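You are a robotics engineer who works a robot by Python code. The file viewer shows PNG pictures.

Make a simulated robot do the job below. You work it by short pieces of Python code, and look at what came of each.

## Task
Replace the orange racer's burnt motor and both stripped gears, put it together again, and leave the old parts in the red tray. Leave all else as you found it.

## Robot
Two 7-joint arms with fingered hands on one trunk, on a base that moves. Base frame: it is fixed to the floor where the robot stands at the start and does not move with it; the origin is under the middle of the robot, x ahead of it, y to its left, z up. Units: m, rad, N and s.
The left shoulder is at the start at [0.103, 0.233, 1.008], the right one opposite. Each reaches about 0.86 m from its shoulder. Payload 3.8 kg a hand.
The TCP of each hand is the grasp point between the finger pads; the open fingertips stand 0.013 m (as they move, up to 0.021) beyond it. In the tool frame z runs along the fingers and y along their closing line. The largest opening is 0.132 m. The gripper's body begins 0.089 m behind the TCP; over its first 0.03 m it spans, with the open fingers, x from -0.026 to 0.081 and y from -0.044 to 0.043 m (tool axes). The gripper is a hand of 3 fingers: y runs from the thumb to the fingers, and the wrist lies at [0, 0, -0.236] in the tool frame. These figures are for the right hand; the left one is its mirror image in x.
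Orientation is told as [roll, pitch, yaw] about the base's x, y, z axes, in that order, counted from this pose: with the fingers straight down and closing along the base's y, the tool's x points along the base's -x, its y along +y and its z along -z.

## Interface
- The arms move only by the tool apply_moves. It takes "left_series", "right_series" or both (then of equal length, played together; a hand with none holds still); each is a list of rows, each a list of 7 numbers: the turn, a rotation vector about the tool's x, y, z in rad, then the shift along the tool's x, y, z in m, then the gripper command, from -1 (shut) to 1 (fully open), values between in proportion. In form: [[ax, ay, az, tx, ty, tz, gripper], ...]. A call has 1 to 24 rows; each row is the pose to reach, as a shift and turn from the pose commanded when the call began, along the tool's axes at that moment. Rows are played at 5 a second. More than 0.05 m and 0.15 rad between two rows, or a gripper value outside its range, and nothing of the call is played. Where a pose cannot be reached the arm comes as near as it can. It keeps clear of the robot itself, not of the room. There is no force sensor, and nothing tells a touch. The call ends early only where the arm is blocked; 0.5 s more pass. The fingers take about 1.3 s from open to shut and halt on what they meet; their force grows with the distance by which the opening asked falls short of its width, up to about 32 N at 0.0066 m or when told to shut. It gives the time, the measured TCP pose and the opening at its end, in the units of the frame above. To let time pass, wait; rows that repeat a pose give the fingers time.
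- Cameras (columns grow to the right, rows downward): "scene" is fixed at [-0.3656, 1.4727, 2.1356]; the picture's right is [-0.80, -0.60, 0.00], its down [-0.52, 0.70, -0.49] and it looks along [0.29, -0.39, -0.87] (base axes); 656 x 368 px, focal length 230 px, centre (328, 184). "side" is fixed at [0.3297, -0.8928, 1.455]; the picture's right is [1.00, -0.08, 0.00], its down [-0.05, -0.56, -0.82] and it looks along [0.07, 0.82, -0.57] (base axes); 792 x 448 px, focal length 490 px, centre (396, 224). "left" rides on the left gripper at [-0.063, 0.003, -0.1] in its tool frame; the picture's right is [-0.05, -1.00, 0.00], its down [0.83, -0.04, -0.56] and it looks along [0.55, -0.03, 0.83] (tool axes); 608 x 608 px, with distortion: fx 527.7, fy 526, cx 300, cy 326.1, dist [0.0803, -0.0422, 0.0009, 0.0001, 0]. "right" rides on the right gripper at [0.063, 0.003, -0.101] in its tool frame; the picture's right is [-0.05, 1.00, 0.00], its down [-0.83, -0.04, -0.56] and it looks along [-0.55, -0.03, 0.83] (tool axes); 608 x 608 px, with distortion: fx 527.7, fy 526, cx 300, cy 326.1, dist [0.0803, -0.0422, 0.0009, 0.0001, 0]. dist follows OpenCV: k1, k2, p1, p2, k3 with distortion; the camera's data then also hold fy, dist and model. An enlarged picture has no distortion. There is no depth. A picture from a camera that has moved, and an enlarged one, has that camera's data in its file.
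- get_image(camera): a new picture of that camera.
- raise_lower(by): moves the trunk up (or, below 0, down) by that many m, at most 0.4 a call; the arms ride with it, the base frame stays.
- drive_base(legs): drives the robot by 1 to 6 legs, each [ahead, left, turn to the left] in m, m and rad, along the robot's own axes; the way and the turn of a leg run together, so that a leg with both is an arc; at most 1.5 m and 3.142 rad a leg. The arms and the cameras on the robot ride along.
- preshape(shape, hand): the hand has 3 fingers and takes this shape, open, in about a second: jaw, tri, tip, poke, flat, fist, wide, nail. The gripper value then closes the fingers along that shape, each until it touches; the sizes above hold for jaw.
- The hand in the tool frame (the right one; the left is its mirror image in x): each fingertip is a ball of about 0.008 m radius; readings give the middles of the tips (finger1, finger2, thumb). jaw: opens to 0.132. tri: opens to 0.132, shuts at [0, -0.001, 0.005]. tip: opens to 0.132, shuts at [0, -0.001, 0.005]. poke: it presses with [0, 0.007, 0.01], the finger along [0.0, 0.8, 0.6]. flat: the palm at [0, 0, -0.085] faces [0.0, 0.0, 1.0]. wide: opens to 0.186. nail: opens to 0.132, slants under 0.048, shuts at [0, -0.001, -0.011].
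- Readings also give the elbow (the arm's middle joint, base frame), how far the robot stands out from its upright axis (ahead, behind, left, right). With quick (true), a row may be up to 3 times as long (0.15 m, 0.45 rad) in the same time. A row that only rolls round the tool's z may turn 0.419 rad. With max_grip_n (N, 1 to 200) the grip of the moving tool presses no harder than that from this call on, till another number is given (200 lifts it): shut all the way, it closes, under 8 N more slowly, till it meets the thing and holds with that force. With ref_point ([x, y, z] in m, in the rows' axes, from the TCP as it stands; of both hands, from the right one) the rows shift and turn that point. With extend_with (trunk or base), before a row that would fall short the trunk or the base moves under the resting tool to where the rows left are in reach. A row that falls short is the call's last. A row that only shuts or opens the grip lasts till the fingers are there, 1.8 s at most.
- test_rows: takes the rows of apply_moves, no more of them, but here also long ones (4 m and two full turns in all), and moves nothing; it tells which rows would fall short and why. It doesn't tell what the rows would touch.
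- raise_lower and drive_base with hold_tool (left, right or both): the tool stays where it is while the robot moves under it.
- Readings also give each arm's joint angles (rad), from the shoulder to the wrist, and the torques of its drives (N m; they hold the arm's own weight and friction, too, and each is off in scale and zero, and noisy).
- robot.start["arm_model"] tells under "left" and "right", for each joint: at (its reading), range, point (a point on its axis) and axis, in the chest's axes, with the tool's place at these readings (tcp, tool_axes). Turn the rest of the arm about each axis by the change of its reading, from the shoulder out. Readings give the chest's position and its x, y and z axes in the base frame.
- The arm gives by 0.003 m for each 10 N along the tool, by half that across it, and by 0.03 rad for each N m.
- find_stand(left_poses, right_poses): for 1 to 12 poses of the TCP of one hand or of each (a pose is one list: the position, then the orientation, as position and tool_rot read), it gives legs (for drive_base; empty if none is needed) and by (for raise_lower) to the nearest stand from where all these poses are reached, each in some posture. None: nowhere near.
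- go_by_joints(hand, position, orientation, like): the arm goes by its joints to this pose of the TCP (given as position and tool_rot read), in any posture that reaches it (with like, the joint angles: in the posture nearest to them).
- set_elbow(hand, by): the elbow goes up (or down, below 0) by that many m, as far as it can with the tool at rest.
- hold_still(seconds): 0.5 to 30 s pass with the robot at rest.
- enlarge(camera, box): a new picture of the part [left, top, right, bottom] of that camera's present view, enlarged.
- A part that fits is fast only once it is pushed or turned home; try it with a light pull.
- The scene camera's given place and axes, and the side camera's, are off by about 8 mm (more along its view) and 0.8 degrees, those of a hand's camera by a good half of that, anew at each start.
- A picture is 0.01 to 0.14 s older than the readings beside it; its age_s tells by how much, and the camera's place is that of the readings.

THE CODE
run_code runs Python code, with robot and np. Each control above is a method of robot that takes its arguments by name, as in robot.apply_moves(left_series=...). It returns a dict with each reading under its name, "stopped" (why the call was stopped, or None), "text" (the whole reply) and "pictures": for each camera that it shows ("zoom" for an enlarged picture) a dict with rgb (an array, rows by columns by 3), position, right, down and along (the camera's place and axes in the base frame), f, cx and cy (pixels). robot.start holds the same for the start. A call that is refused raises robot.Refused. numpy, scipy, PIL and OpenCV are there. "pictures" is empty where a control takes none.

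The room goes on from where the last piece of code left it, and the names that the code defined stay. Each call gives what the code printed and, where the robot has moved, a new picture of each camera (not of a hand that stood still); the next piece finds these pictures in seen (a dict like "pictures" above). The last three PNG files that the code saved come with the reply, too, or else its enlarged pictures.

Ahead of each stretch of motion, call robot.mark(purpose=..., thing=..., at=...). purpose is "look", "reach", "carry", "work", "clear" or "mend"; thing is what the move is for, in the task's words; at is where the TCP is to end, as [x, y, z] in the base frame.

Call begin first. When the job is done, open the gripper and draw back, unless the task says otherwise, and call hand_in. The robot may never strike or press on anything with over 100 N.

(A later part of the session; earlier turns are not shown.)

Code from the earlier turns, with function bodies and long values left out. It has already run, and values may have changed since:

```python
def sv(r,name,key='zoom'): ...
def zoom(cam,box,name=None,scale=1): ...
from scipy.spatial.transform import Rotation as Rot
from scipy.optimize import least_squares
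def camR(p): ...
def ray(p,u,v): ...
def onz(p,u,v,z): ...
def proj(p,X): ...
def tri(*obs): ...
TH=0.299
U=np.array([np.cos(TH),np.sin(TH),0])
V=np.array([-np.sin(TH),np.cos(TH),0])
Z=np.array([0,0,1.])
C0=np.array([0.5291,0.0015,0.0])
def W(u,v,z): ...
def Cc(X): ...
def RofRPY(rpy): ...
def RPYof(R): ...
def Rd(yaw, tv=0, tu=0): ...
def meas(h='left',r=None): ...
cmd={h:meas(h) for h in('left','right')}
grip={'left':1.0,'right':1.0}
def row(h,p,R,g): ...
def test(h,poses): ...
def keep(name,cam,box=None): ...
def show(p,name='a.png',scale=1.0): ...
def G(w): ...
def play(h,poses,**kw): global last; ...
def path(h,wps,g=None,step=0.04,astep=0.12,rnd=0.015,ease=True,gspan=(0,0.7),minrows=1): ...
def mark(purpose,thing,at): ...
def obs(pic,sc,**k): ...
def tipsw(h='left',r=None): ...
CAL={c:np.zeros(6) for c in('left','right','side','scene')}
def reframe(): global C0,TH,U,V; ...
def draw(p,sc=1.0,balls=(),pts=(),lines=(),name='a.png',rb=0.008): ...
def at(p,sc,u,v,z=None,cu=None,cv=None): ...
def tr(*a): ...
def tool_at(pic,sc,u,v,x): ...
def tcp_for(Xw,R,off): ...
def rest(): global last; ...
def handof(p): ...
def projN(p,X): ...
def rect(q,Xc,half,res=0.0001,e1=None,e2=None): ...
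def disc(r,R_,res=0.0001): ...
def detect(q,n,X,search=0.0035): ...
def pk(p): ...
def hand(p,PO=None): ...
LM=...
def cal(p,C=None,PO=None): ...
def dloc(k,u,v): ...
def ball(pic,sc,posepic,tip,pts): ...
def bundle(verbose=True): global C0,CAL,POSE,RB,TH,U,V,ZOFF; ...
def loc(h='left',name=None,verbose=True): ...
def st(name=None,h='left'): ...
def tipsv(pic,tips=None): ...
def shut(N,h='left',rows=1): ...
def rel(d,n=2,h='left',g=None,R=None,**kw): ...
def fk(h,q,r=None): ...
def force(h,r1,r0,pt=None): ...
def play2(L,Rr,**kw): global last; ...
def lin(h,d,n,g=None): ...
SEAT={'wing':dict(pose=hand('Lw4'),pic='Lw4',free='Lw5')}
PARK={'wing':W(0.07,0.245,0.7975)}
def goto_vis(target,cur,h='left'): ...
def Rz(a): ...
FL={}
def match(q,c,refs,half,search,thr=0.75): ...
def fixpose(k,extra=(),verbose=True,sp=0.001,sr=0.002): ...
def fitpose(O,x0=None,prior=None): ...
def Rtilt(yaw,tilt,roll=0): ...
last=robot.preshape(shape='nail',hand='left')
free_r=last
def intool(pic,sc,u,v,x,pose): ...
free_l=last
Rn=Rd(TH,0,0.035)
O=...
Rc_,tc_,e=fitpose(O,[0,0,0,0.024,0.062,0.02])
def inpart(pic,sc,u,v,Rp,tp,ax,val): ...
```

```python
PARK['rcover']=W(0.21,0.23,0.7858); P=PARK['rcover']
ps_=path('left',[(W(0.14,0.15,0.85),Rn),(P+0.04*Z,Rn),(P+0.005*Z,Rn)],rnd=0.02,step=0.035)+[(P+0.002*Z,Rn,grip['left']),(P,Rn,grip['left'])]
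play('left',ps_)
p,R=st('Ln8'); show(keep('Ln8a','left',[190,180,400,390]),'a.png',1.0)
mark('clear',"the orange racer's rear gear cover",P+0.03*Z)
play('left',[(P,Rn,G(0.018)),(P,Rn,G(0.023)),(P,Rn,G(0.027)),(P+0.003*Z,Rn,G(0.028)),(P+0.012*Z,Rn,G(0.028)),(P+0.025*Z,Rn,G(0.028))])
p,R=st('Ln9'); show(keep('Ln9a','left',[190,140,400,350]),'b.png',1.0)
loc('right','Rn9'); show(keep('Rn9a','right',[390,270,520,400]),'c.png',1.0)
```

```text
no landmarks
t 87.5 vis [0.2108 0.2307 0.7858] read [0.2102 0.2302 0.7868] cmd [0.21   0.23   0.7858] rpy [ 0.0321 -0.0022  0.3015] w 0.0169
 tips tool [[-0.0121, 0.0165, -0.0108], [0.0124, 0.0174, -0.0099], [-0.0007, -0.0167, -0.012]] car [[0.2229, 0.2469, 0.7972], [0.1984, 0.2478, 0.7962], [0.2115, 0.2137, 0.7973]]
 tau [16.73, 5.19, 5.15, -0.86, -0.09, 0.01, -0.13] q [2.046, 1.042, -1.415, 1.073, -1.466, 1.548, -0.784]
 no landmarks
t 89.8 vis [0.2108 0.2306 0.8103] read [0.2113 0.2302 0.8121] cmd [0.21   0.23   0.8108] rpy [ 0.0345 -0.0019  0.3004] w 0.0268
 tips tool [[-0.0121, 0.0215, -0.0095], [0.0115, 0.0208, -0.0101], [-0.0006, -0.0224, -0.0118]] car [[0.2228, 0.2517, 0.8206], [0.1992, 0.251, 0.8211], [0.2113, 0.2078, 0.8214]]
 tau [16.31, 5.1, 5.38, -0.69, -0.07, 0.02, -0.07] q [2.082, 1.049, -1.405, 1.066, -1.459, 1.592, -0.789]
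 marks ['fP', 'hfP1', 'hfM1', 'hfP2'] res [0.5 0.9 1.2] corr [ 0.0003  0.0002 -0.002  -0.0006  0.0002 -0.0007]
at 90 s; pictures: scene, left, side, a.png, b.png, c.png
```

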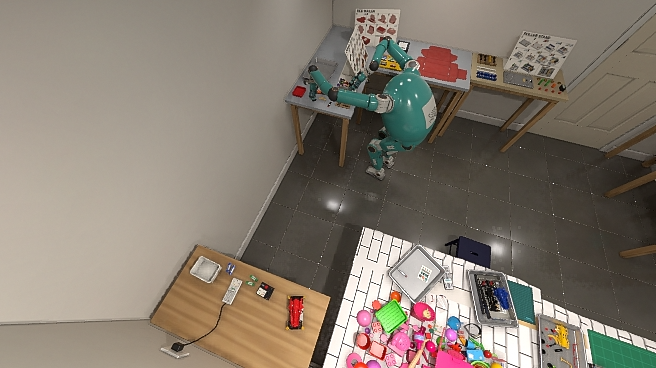

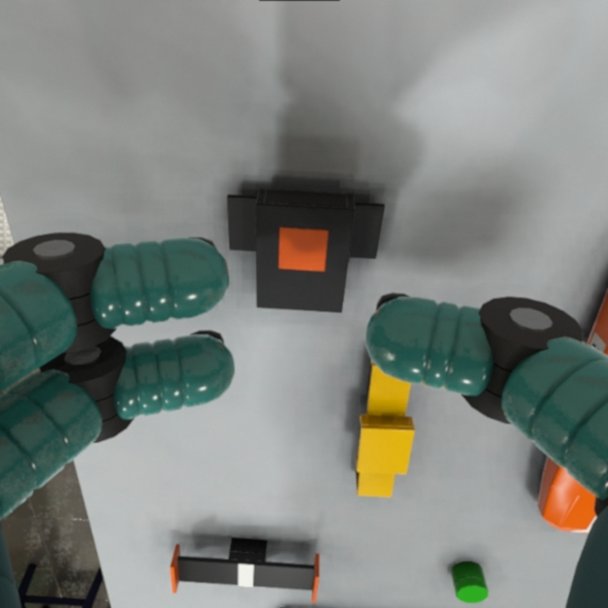

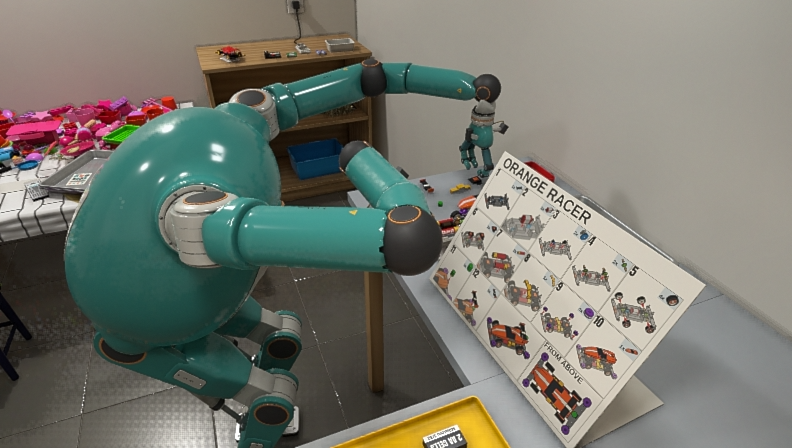

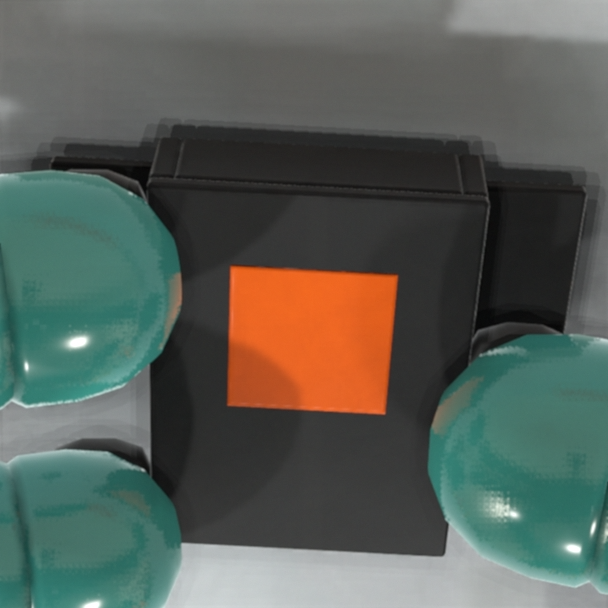

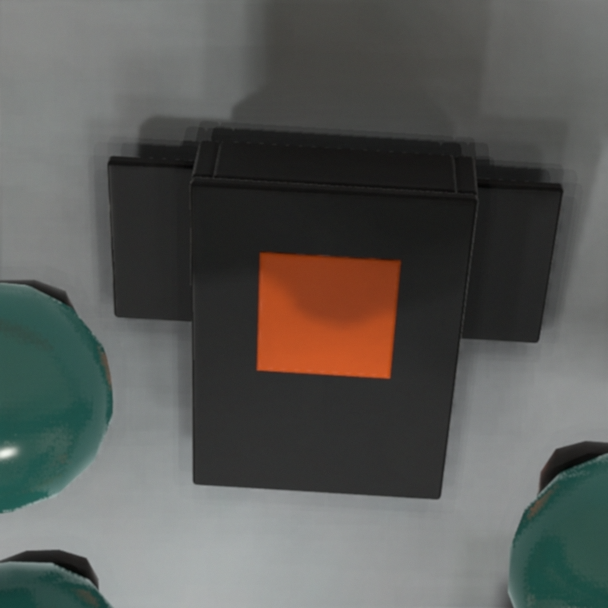

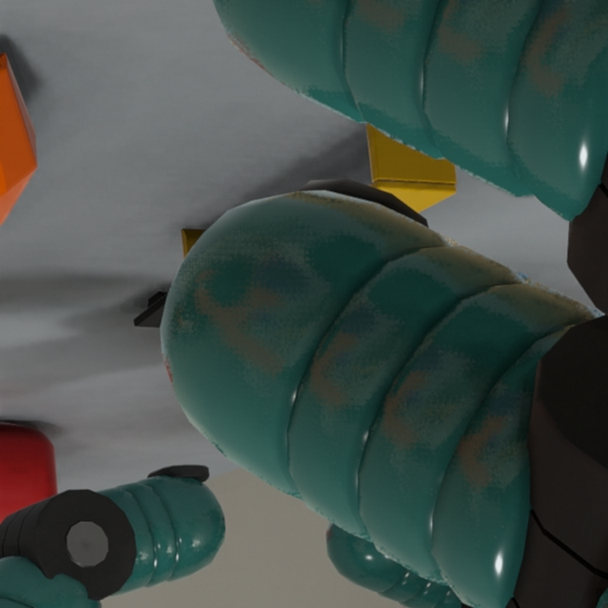

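```python
mark('reach',"the stripped rear gear",W(0.027,0,0.84))
play('left',path('left',[(W(0.18,0.19,0.86),Rn),(W(0.04,0.015,0.875),Rn),(W(0.028,-0.0007,0.858),Rn)],rnd=0.015))
p,R=st('Lg1')
show(keep('Lg1a','left',[200,150,400,350]),'a.png',1.7)
show(keep('Lg1b','left',[200,280,400,480]),'b.png',1.7)
show(keep('Sg1','side',[432,205,472,240]),'c.png',1.4)
```

```text
marks ['rP', 'rM', 'fP', 'fM', 'hrP1', 'hrM1', 'hrP2', 'hfP1', 'hfM1', 'flRM'] res [1.6 1.6 2.9] corr [ 0.0003  0.003  -0.0106 -0.0014  0.001  -0.0004]
t 93.0 vis [0.0288 0.0006 0.858 ] read [ 0.0283 -0.0003  0.8571] cmd [ 0.028  -0.0007  0.858 ] rpy [ 0.0372 -0.0018  0.3106] w 0.0268
 tips tool [[-0.0121, 0.0215, -0.0095], [0.0115, 0.0208, -0.0101], [-0.0006, -0.0224, -0.0118]] car [[0.0406, 0.0218, 0.8683], [0.0171, 0.0209, 0.8688], [0.0296, -0.0222, 0.8689]]
 tau [16.65, 5.29, 5.51, -0.42, -0.09, 0.05, -0.02] q [2.299, 0.689, -1.405, 1.361, -1.354, 1.634, -0.094]
at 93 s; pictures: scene, left, side, a.png, b.png, c.png
```

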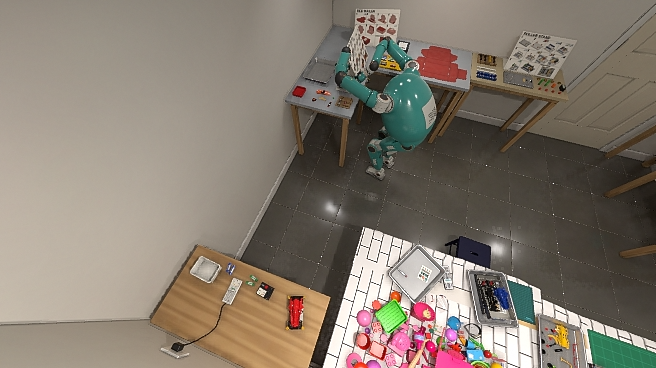

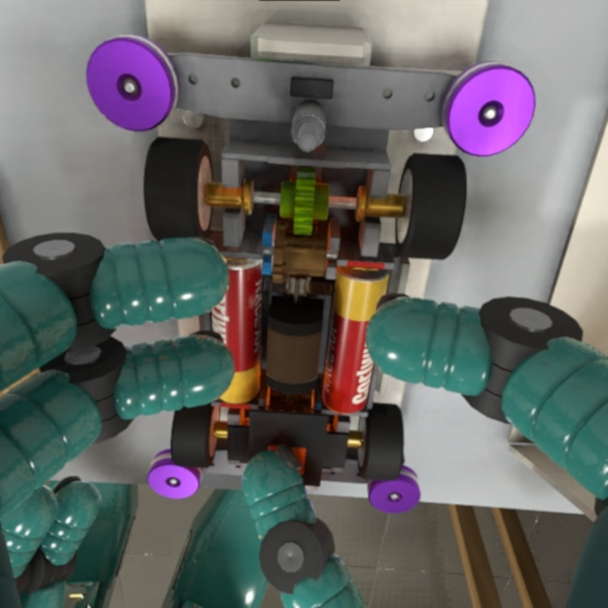

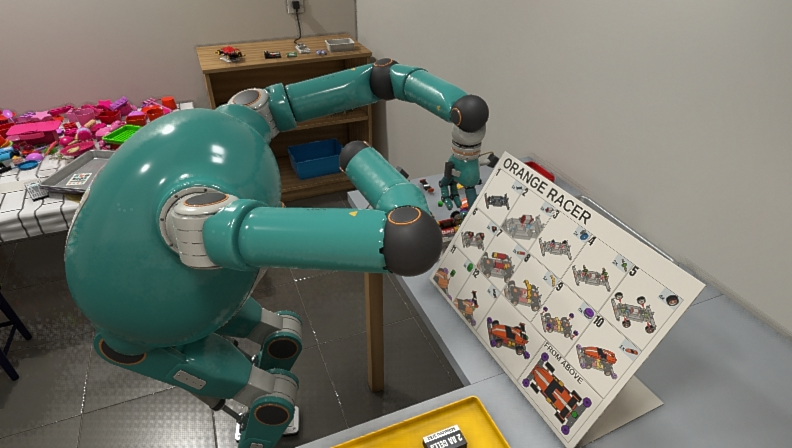

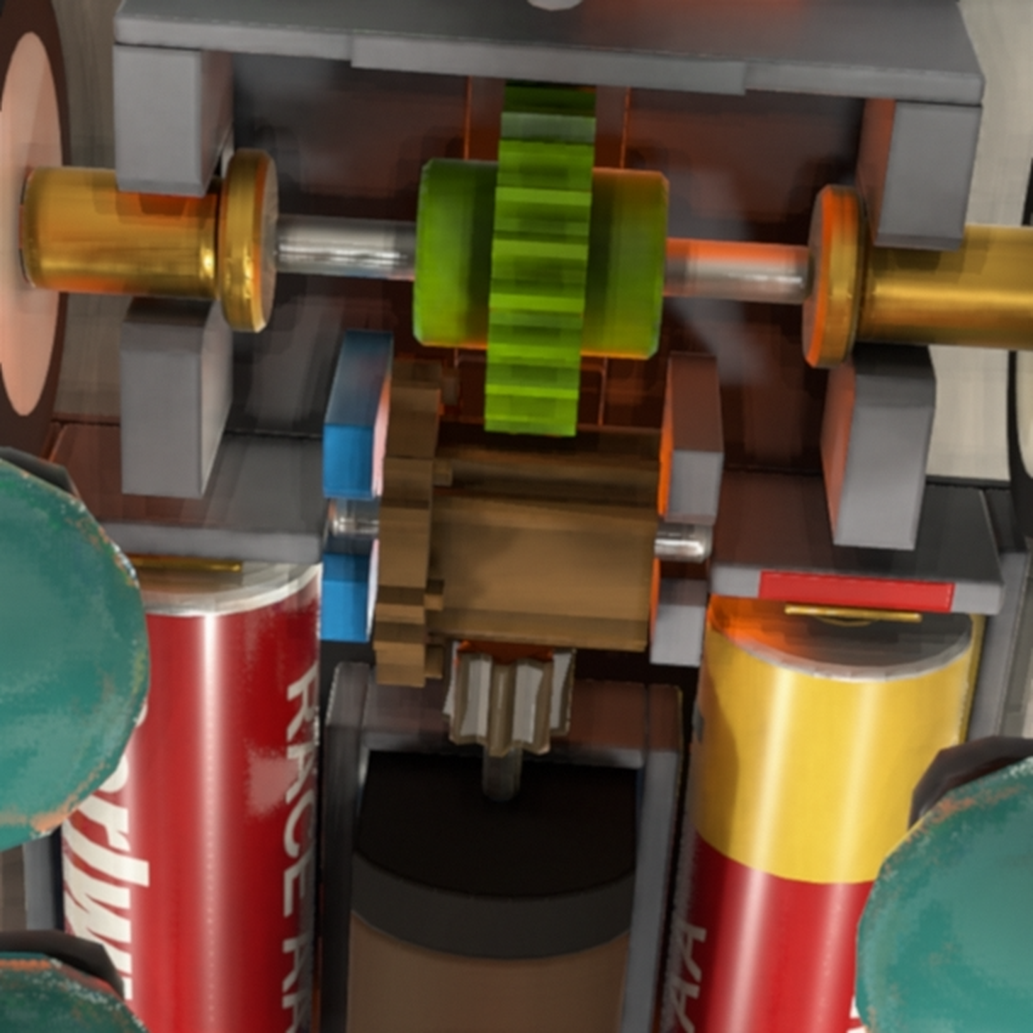

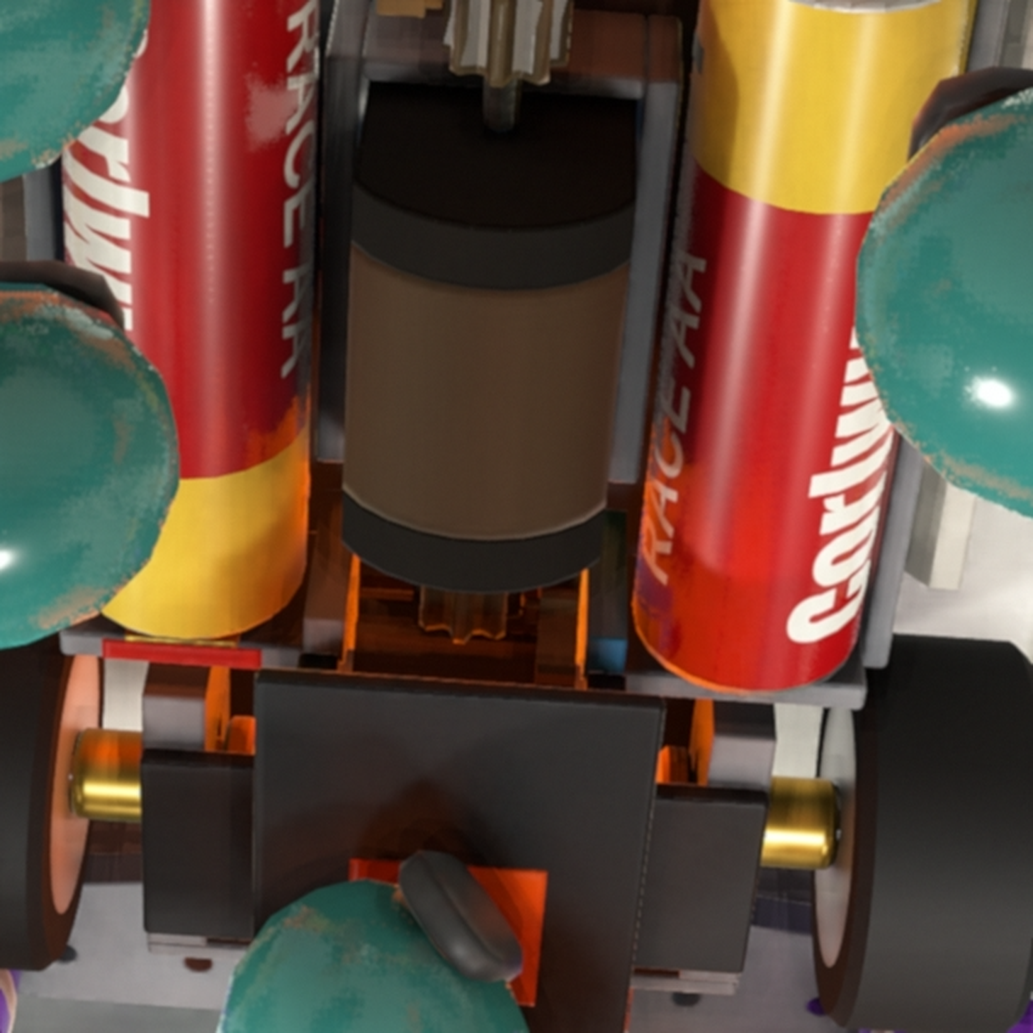

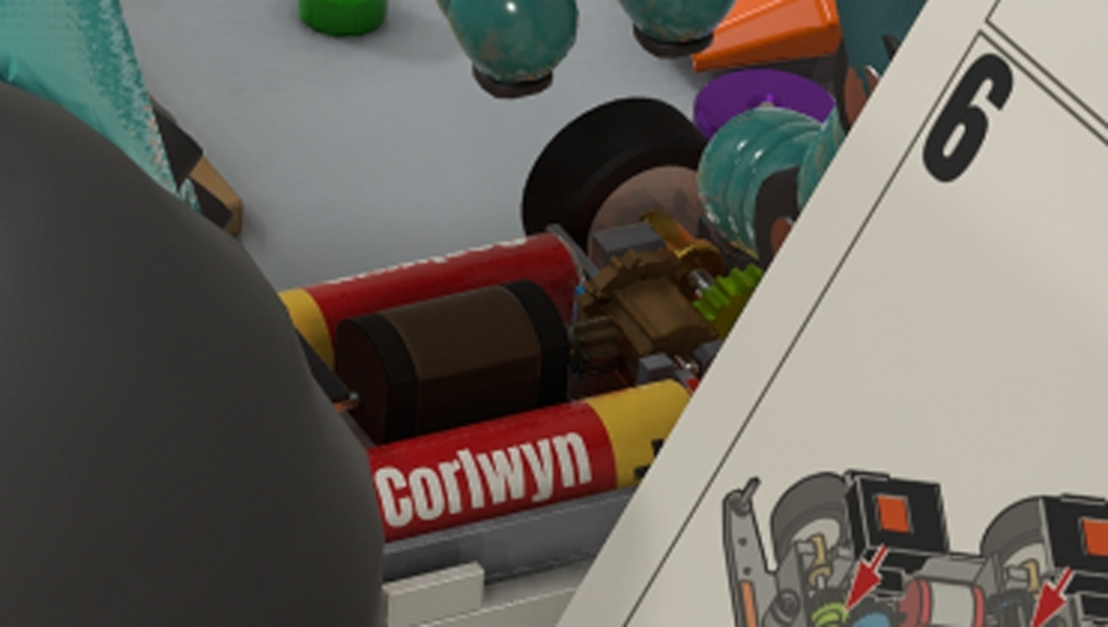

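```python
SO=[('Sn2',1.3,474,294,(0.0202,0.0118,0.843)),('Sn2',1.3,540,364,(0.0202,-0.0118,0.843)),('Sn2',1.3,560,289,(0.034,0.006,0.8433)),('Sn2',1.3,595,326,(0.034,-0.006,0.8433)),('Sn2',1.3,617,278,(0.046,0.006,0.8433)),
    ('Sn7',1.4,587,342,LM['rP']),('pside',1.7,559,466,(-0.04,-0.0372,0.8305))]
def f(x):
    r=[]
    for k,s,u,v,m in SO:
        q=cal(k,{'side':x}); o,d=ray(q,(u+.5)/s-.5,(v+.5)/s-.5); r+=list(np.cross(W(*m)-o,d)/0.0005)
    return np.r_[r,x[:3]/0.012,x[3:]/0.008]
s=least_squares(f,np.zeros(6),x_scale=0.001,loss='soft_l1'); CAL['side']=s.x; print(s.x,np.linalg.norm(f(s.x)[:-6].reshape(-1,3),axis=1).round(1))
for n,(a,b) in dict(blockFO=((590,233),(123,493)),blockFI=((607,257),(202,497)),blockRI=((662,245),(203,345)),pinM=((690,367),(710,543)),supMfront=((638,359),(650,661)),redM=((690,381),(760,585))).items():
    print(n,*tr(('Sg1',1.4,*a),('Lg1a',1.7,*b)))
print('axle',at('Lg1a',1.7,350,247,cu=0.04),at('Lg1a',1.7,740,269,cu=0.04))
for z in(0.833,0.8345,0.836):
    print(z,'blue',[at('Lg1a',1.7,u,v,z=z)[:2].round(4).tolist() for u,v in[(324,425),(372,427),(371,497),(322,582),(320,640),(368,642)]])
    print('   grey',[at('Lg1a',1.7,u,v,z=z)[:2].round(4).tolist() for u,v in[(672,450),(721,452),(669,516),(659,607),(651,662),(701,665)]])
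print('support foot',at('Lg1a',1.7,346,332,cv=0.0103),at('Lg1a',1.7,714,354,cv=-0.0103))
for cu in(0.026,0.027,0.028): print(cu,'pin',at('Lg1a',1.7,330,519,cu=cu),at('Lg1a',1.7,710,543,cu=cu))
```

```text
[ 0.0011 -0.0027 -0.0046  0.014  -0.0024  0.0092] [0.7 0.9 1.  0.8 1.8 1.2 1.2]
blockFO [0.0303 0.0198 0.8345] [0.0001, 0.0001]
blockFI [0.0303 0.0157 0.8336] [0.0005, 0.0005]
blockRI [0.0382 0.0157 0.8334] [0.0003, 0.0003]
pinM [ 0.0291 -0.0098  0.8331] [0.0, 0.0]
supMfront [ 0.0228 -0.0074  0.8345] [0.0001, 0.0001]
redM [ 0.0273 -0.0128  0.8335] [0.0002, 0.0002]
axle [0.04   0.0096 0.8242] [ 0.04   -0.0105  0.8233]
0.833 blue [[0.034, 0.01], [0.0341, 0.0076], [0.0302, 0.0075], [0.0252, 0.0099], [0.0218, 0.0099], [0.0219, 0.0074]]
   grey [[0.034, -0.0075], [0.0341, -0.0099], [0.0304, -0.0077], [0.0252, -0.0076], [0.0219, -0.0075], [0.0219, -0.0101]]
0.8345 blue [[0.0347, 0.0099], [0.0347, 0.0075], [0.031, 0.0074], [0.026, 0.0098], [0.0226, 0.0098], [0.0227, 0.0073]]
   grey [[0.0347, -0.0074], [0.0347, -0.0098], [0.0311, -0.0076], [0.0259, -0.0075], [0.0227, -0.0074], [0.0227, -0.01]]
0.836 blue [[0.0353, 0.0097], [0.0354, 0.0074], [0.0317, 0.0073], [0.0268, 0.0096], [0.0234, 0.0097], [0.0235, 0.0072]]
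   grey [[0.0353, -0.0073], [0.0354, -0.0097], [0.0318, -0.0075], [0.0267, -0.0075], [0.0235, -0.0073], [0.0236, -0.0099]]
support foot [0.0322 0.0103 0.8166] [ 0.0312 -0.0103  0.8135]
0.026 pin [0.026  0.01   0.8272] [ 0.026  -0.0103  0.8268]
0.027 pin [0.027  0.0099 0.8293] [ 0.027  -0.0102  0.8289]
0.028 pin [0.028  0.0097 0.8313] [ 0.028  -0.01    0.8309]
at 93 s; pictures: none, as the robot has not moved
```

```python
Rg=Rd(TH-0.40,-0.21,0.0); GO=np.array([0.006,0.0005,-0.0113])
p,R=hand('Lg1'); OFF=p-cmd['left'][0]; print(OFF@U,OFF@V,OFF[2])
Mg=W(0.0302,0.0005,0.8443); tg=tcp_for(Mg,Rg,GO)-OFF
play('left',path('left',[(tg+0.010*Z,Rg)],g=G(0.0145),minrows=5))
p,R=st('Lg2'); free_l=last; print('mid',Cc(p+R@GO))
draw(keep('Lg2a','left',[195,220,405,430]),1.6,name='a.png')
show(keep('Sg2','side',[428,200,473,240]),'c.png',1.4)
```

```text
0.0007844473207991705 0.0012812488655943948 -4.056446310429784e-05
 marks ['rM', 'fM', 'hrP1', 'hrM1', 'hfM1', 'hfP2', 'flRM'] res [1.2 1.3 1.3] corr [-0.001   0.0012 -0.0073 -0.0016 -0.0003 -0.0011]
t 94.6 vis [ 0.0382 -0.0024  0.8441] read [ 0.0378 -0.004   0.8444] cmd [ 0.037  -0.0036  0.8444] rpy [ 0.0837 -0.1962 -0.0941] w 0.0134
 tips tool [[-0.0121, 0.0133, -0.0108], [0.012, 0.0142, -0.011], [0.0004, -0.0162, -0.012]] car [[0.0518, 0.0053, 0.8581], [0.0303, 0.0153, 0.8537], [0.0294, -0.0173, 0.8545]]
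 tau [17.0, 5.67, 6.83, -1.25, -0.2, 0.11, -0.03] q [2.299, 0.723, -1.44, 1.55, -1.555, 1.543, -0.339]
mid [0.0306 0.0003 0.854 ]
at 95 s; pictures: scene, left, side, a.png, c.png
```

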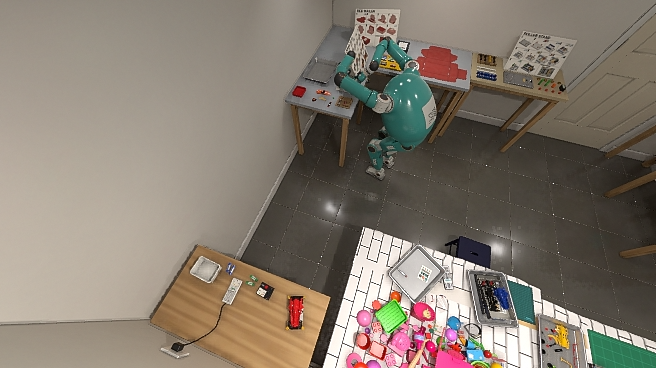

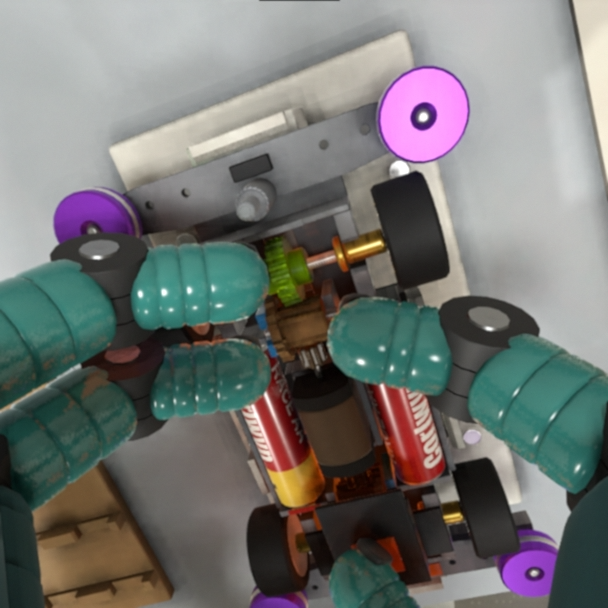

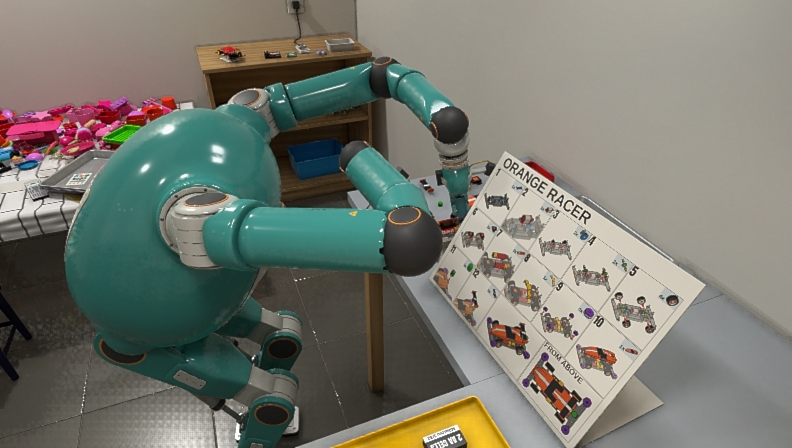

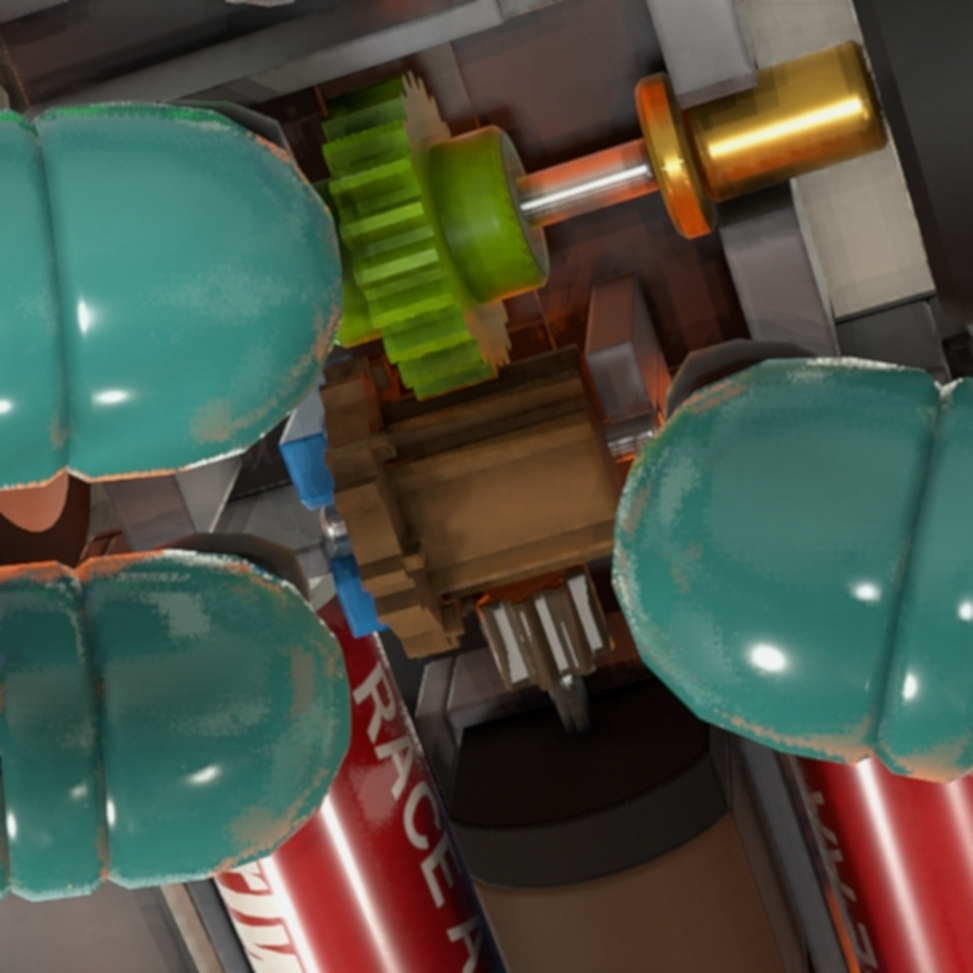

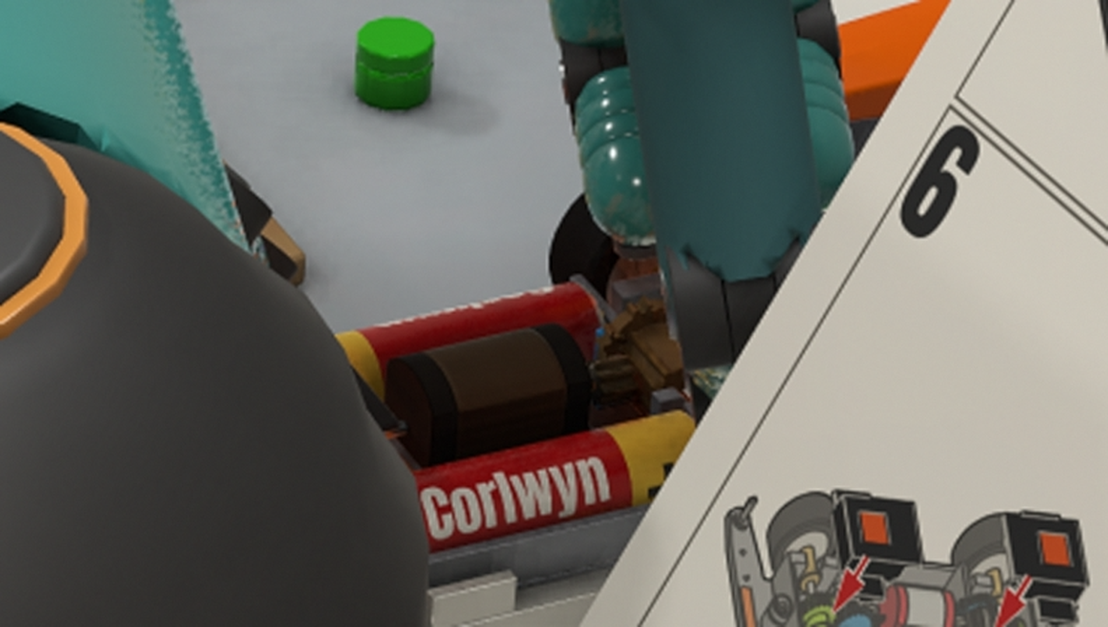

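```python
for n,(a,b) in dict(blueRO=((280,446),(324,425)),blueFO=((353,637),(320,640)),pinP=((324,532),(329,518)),greyRI=((586,354),(672,450)),greyRO=((630,342),(721,452)),motTopRear=((590,815),(497,897)),motCap=((610,866),(492,958)),axleM=((650,167),(806,272)),pinionTop=((558,680),(503,754))).items():
    print(n,*tr(('Lg2a',1.6,*a),('Lg1a',1.7,*b)))
print('disc ext',at('Lg1a',1.7,415,362,cv=0.006),at('Lg1a',1.7,400,686,cv=0.006))
o,d=ray(cal('Lg1a'),415/1.7,362/1.7); o2,d2=ray(cal('Lg1a'),400/1.7,686/1.7); ax=W(0.0286,0.006,0.8328)
print('disc r',np.linalg.norm(np.cross(ax-o,d)),np.linalg.norm(np.cross(ax-o2,d2)))
print('faces',at('Lg1a',1.7,381,560,z=0.840),at('Lg1a',1.7,430,560,z=0.840),at('Lg1a',1.7,652,560,z=0.8378))
draw('Lg2a',1.6,balls=tipsv('Lg2',[[-0.012,0.0142,-0.0108],[0.012,0.0142,-0.0108],[0,-0.0155,-0.0118]]),name='a.png')
```

```text
blueRO [0.0344 0.0099 0.8339] [0.0, 0.0]
blueFO [0.0228 0.0098 0.8349] [0.0, 0.0]
pinP [0.0285 0.0097 0.8324] [0.0001, 0.0001]
greyRI [ 0.0344 -0.0074  0.8338] [0.0, 0.0]
greyRO [ 0.0343 -0.0099  0.8336] [0.0, 0.0]
motTopRear [ 0.011  -0.0003  0.8398] [0.0001, 0.0001]
motCap [ 0.0078 -0.0004  0.8404] [0.0003, 0.0003]
axleM [ 0.0419 -0.0133  0.8287] [0.0002, 0.0002]
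pinionTop [ 0.0168 -0.0001  0.8347] [0.0001, 0.0001]
disc ext [0.0342 0.006  0.8246] [0.0154 0.006  0.826 ]
disc r 0.00828565786049718 0.008159086347408901
faces [0.0303 0.0065 0.84  ] [0.0305 0.0041 0.84  ] [ 0.0302 -0.0068  0.8378]
at 95 s; pictures: a.png
```

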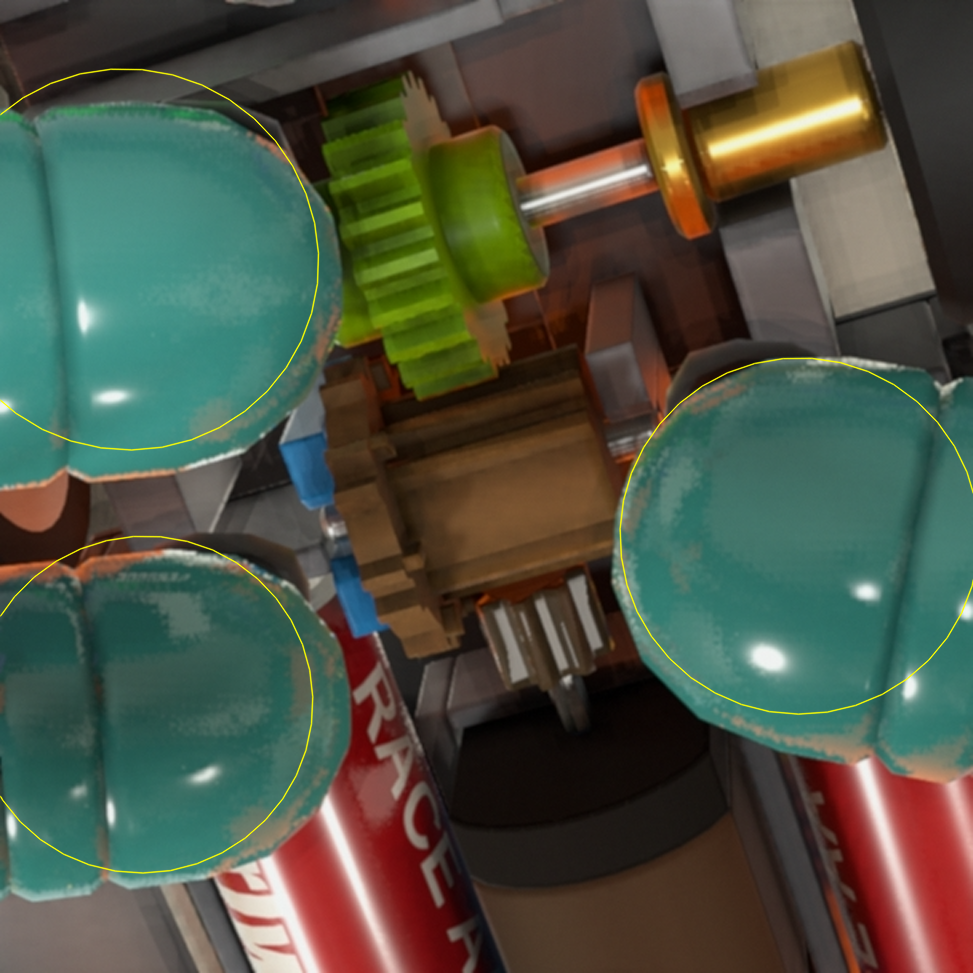

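```python
for n,c,refs in[('bRO',(0.0345,0.0099,0.8341),['Lg1a']),('bFO',(0.0226,0.0099,0.8341),['Lg1a']),('gRI',(0.0345,-0.0074,0.8341),['Lg1a']),('blkP',(0.0303,0.0198,0.8342),['Lg1a']),('redM1',(0.0273,-0.0128,0.8338),['Lg1a'])]:
    pass
p,R=hand('Lg2'); t=goto_vis(W(0.0303,0.0003,0.8437),p+R@GO)
play('left',[(t+0.005*Z,Rg,grip['left']),(t+0.0015*Z,Rg,grip['left']),(t,Rg,grip['left'])])
p,R=st('Lg3'); print('mid',Cc(p+R@GO),'FL',force('left',last,free_l))
draw(keep('Lg3a','left',[195,220,405,430]),1.3,name='a.png')
```

```text
marks ['hrP1', 'hrM1', 'hfM1', 'flRM'] res [1.4 1.4 1.5] corr [ 0.0001  0.001  -0.0093 -0.0008  0.0001 -0.0005]
t 95.4 vis [ 0.038  -0.0029  0.8347] read [ 0.0371 -0.0035  0.8339] cmd [ 0.0367 -0.0036  0.8341] rpy [ 0.0834 -0.1972 -0.0946] w 0.0137
 tips tool [[-0.0123, 0.0152, -0.0111], [0.0123, 0.0155, -0.0112], [0.0004, -0.0162, -0.012]] car [[0.0524, 0.0065, 0.8492], [0.0302, 0.0161, 0.8445], [0.0291, -0.0178, 0.8451]]
 tau [16.3, 4.19, 6.25, -0.6, -0.03, 0.09, 0.02] q [2.283, 0.717, -1.447, 1.555, -1.569, 1.529, -0.332]
mid [ 0.0304 -0.0002  0.8447] FL [-0.6 -0.2 -1.9]
at 95 s; pictures: scene, left, side, a.png
```

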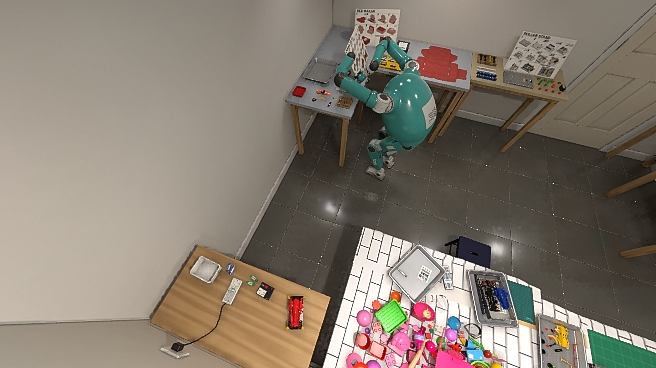

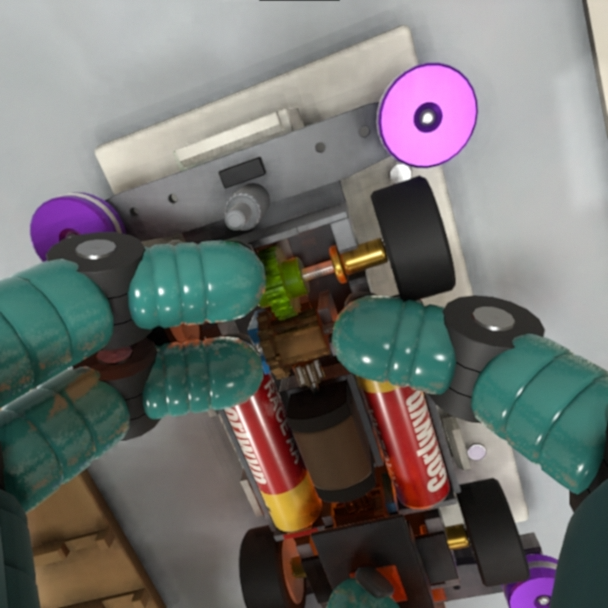

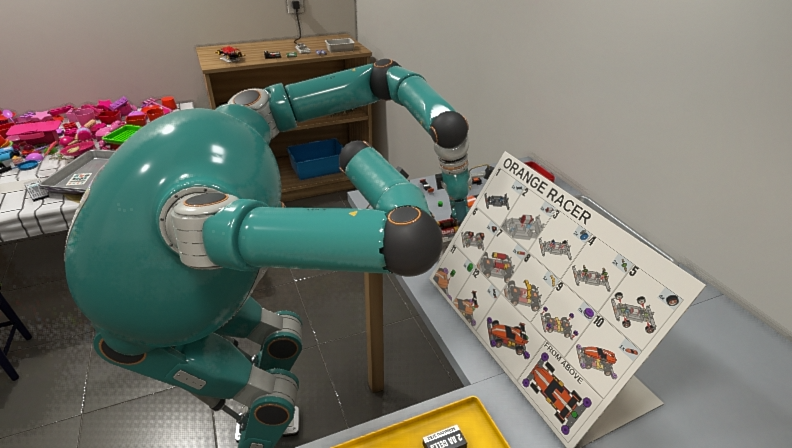

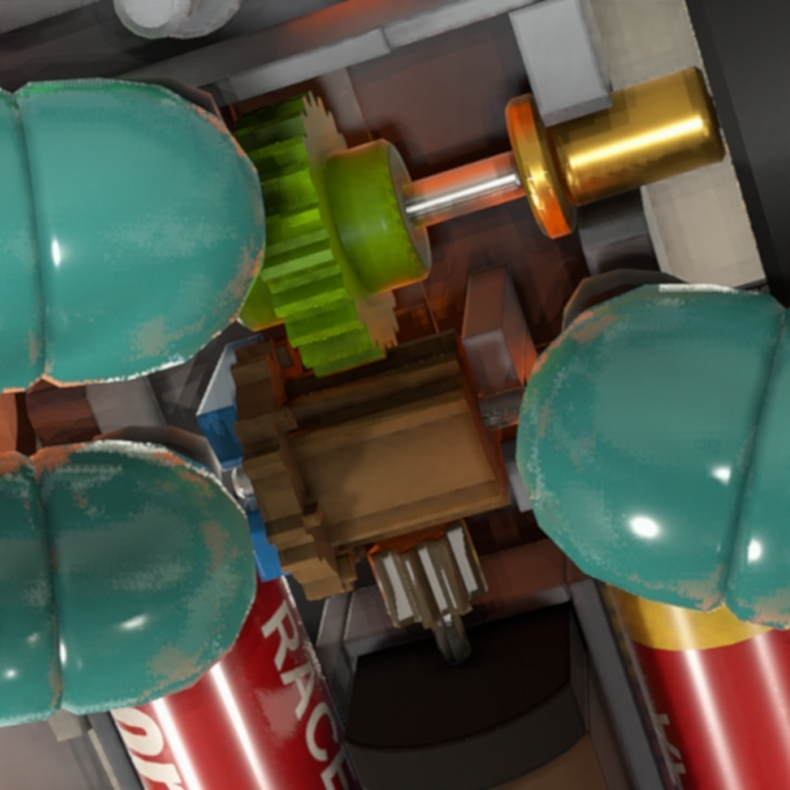

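```python
c=cmd['left'][0]+0.0009*V+0.0002*U
play('left',[(c,Rg,G(0.0095)),(c,Rg,G(0.003))],max_grip_n=8)
rest()
p,R=st('Lg4'); print('mid',Cc(p+R@GO),'FL',force('left',last,free_l))
draw(keep('Lg4a','left',[195,220,405,430]),1.3,name='a.png')
```

```text
marks ['rP', 'rM', 'hrP1', 'hrM1', 'hfM1', 'flRM'] res [1.1 1.1 1.3] corr [ 0.0003  0.0007 -0.0089 -0.0015 -0.0007 -0.001 ]
t 97.2 vis [ 0.0379 -0.0018  0.8345] read [ 0.0369 -0.0013  0.8358] cmd [ 0.0369 -0.0027  0.8341] rpy [ 0.0833 -0.1965 -0.0933] w 0.0079
 tips tool [[-0.0124, 0.0082, -0.0127], [0.0114, 0.0134, -0.0106], [0.0002, -0.0117, -0.0133]] car [[0.0495, 0.0011, 0.85], [0.0303, 0.0149, 0.8437], [0.0306, -0.0125, 0.8465]]
 tau [16.15, 4.82, 5.58, -1.16, -0.1, 0.24, -0.04] q [2.283, 0.721, -1.447, 1.559, -1.567, 1.529, -0.33]
mid [0.0303 0.0009 0.8444] FL [ 0.1  0.5 -2.6]
at 97 s; pictures: scene, left, side, a.png
```

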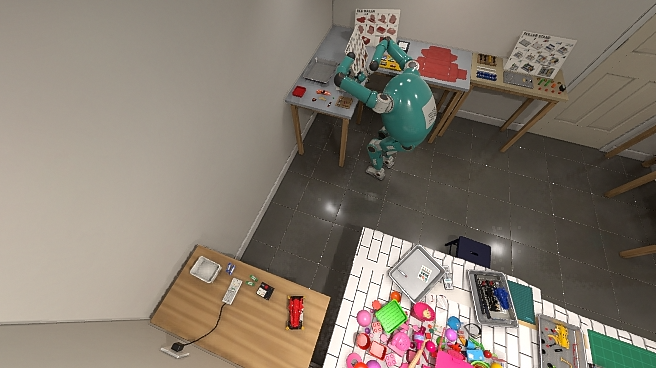

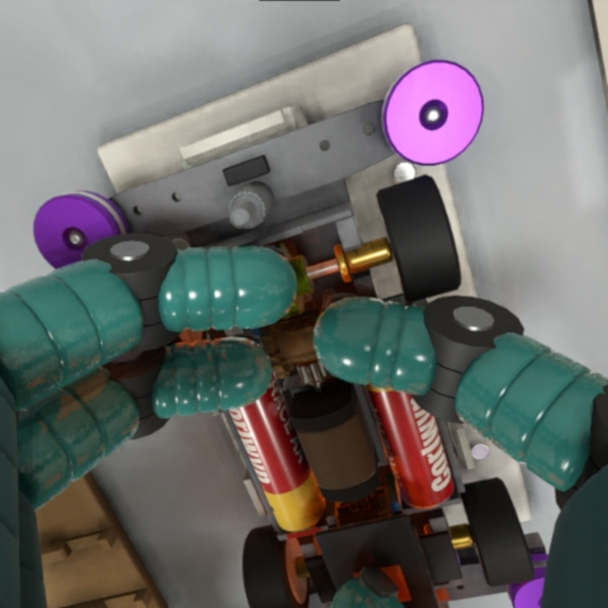

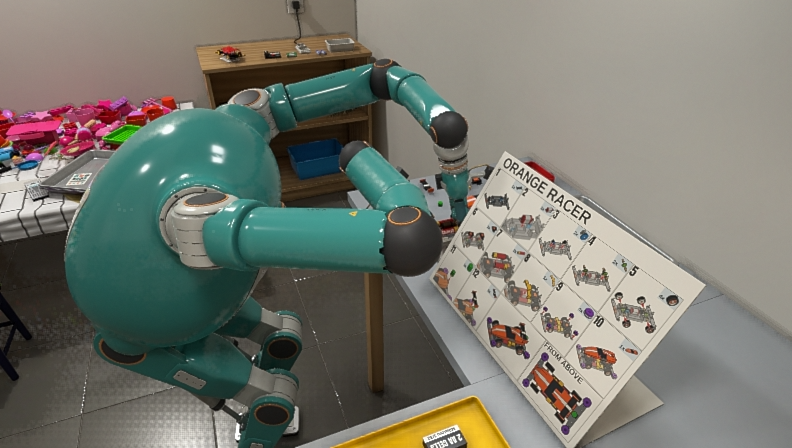

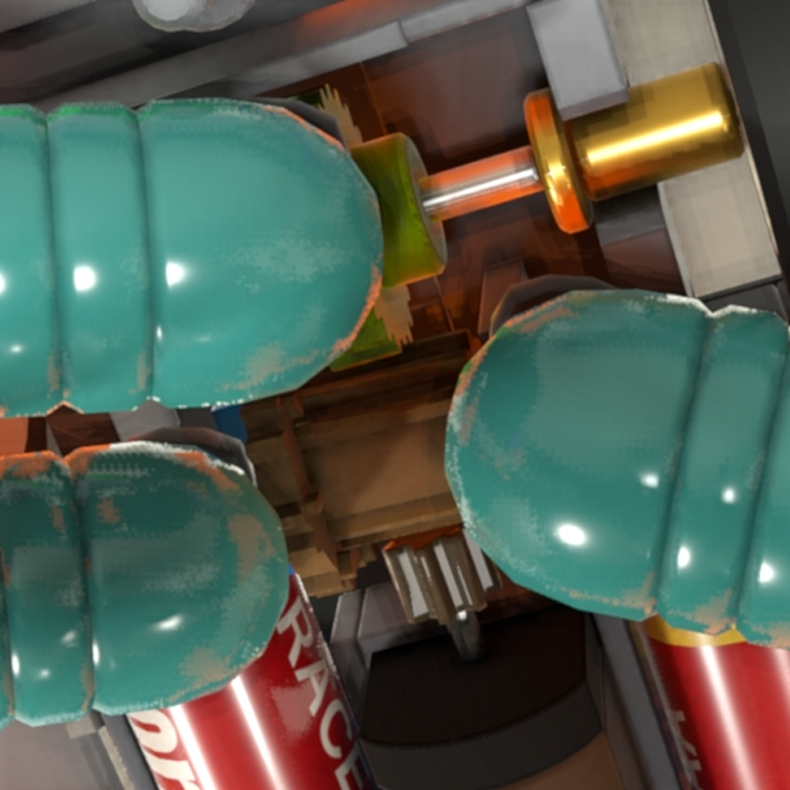

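```python
SEAT['rgear']=dict(pose=hand('Lg4'),pic='Lg4')
mark('work',"the stripped rear gear",cmd['left'][0]+0.01*Z)
rel([0,0,0.010],6)
p,R=st('Lg5'); print('mid',Cc(p+R@GO),'FL',force('left',last,free_l))
draw(keep('Lg5a','left',[195,220,405,430]),1.3,name='a.png')
show(keep('Sg5','side',[428,200,473,240]),'c.png',1.2)
```

```text
marks ['rP', 'hrP1', 'hrM1', 'hfM1', 'hfP2', 'flRM'] res [1.4 1.7 1.9] corr [ 0.0005  0.0012 -0.0097 -0.0008 -0.0009 -0.0004]
t 98.8 vis [ 0.0377 -0.0021  0.8438] read [ 0.037  -0.0035  0.8434] cmd [ 0.0369 -0.0027  0.8441] rpy [ 0.0843 -0.1962 -0.1027] w 0.0077
 tips tool [[-0.0124, 0.0082, -0.0127], [0.0114, 0.0134, -0.0106], [0.0002, -0.0117, -0.0133]] car [[0.0493, 0.0007, 0.8593], [0.0303, 0.0147, 0.8531], [0.0304, -0.0128, 0.8558]]
 tau [16.83, 5.2, 6.37, -1.18, -0.23, 0.1, 0.01] q [2.295, 0.724, -1.436, 1.553, -1.557, 1.543, -0.346]
mid [0.0301 0.0007 0.8537] FL [ 0.3 -0.1 -1. ]
at 99 s; pictures: scene, left, side, a.png, c.png
```

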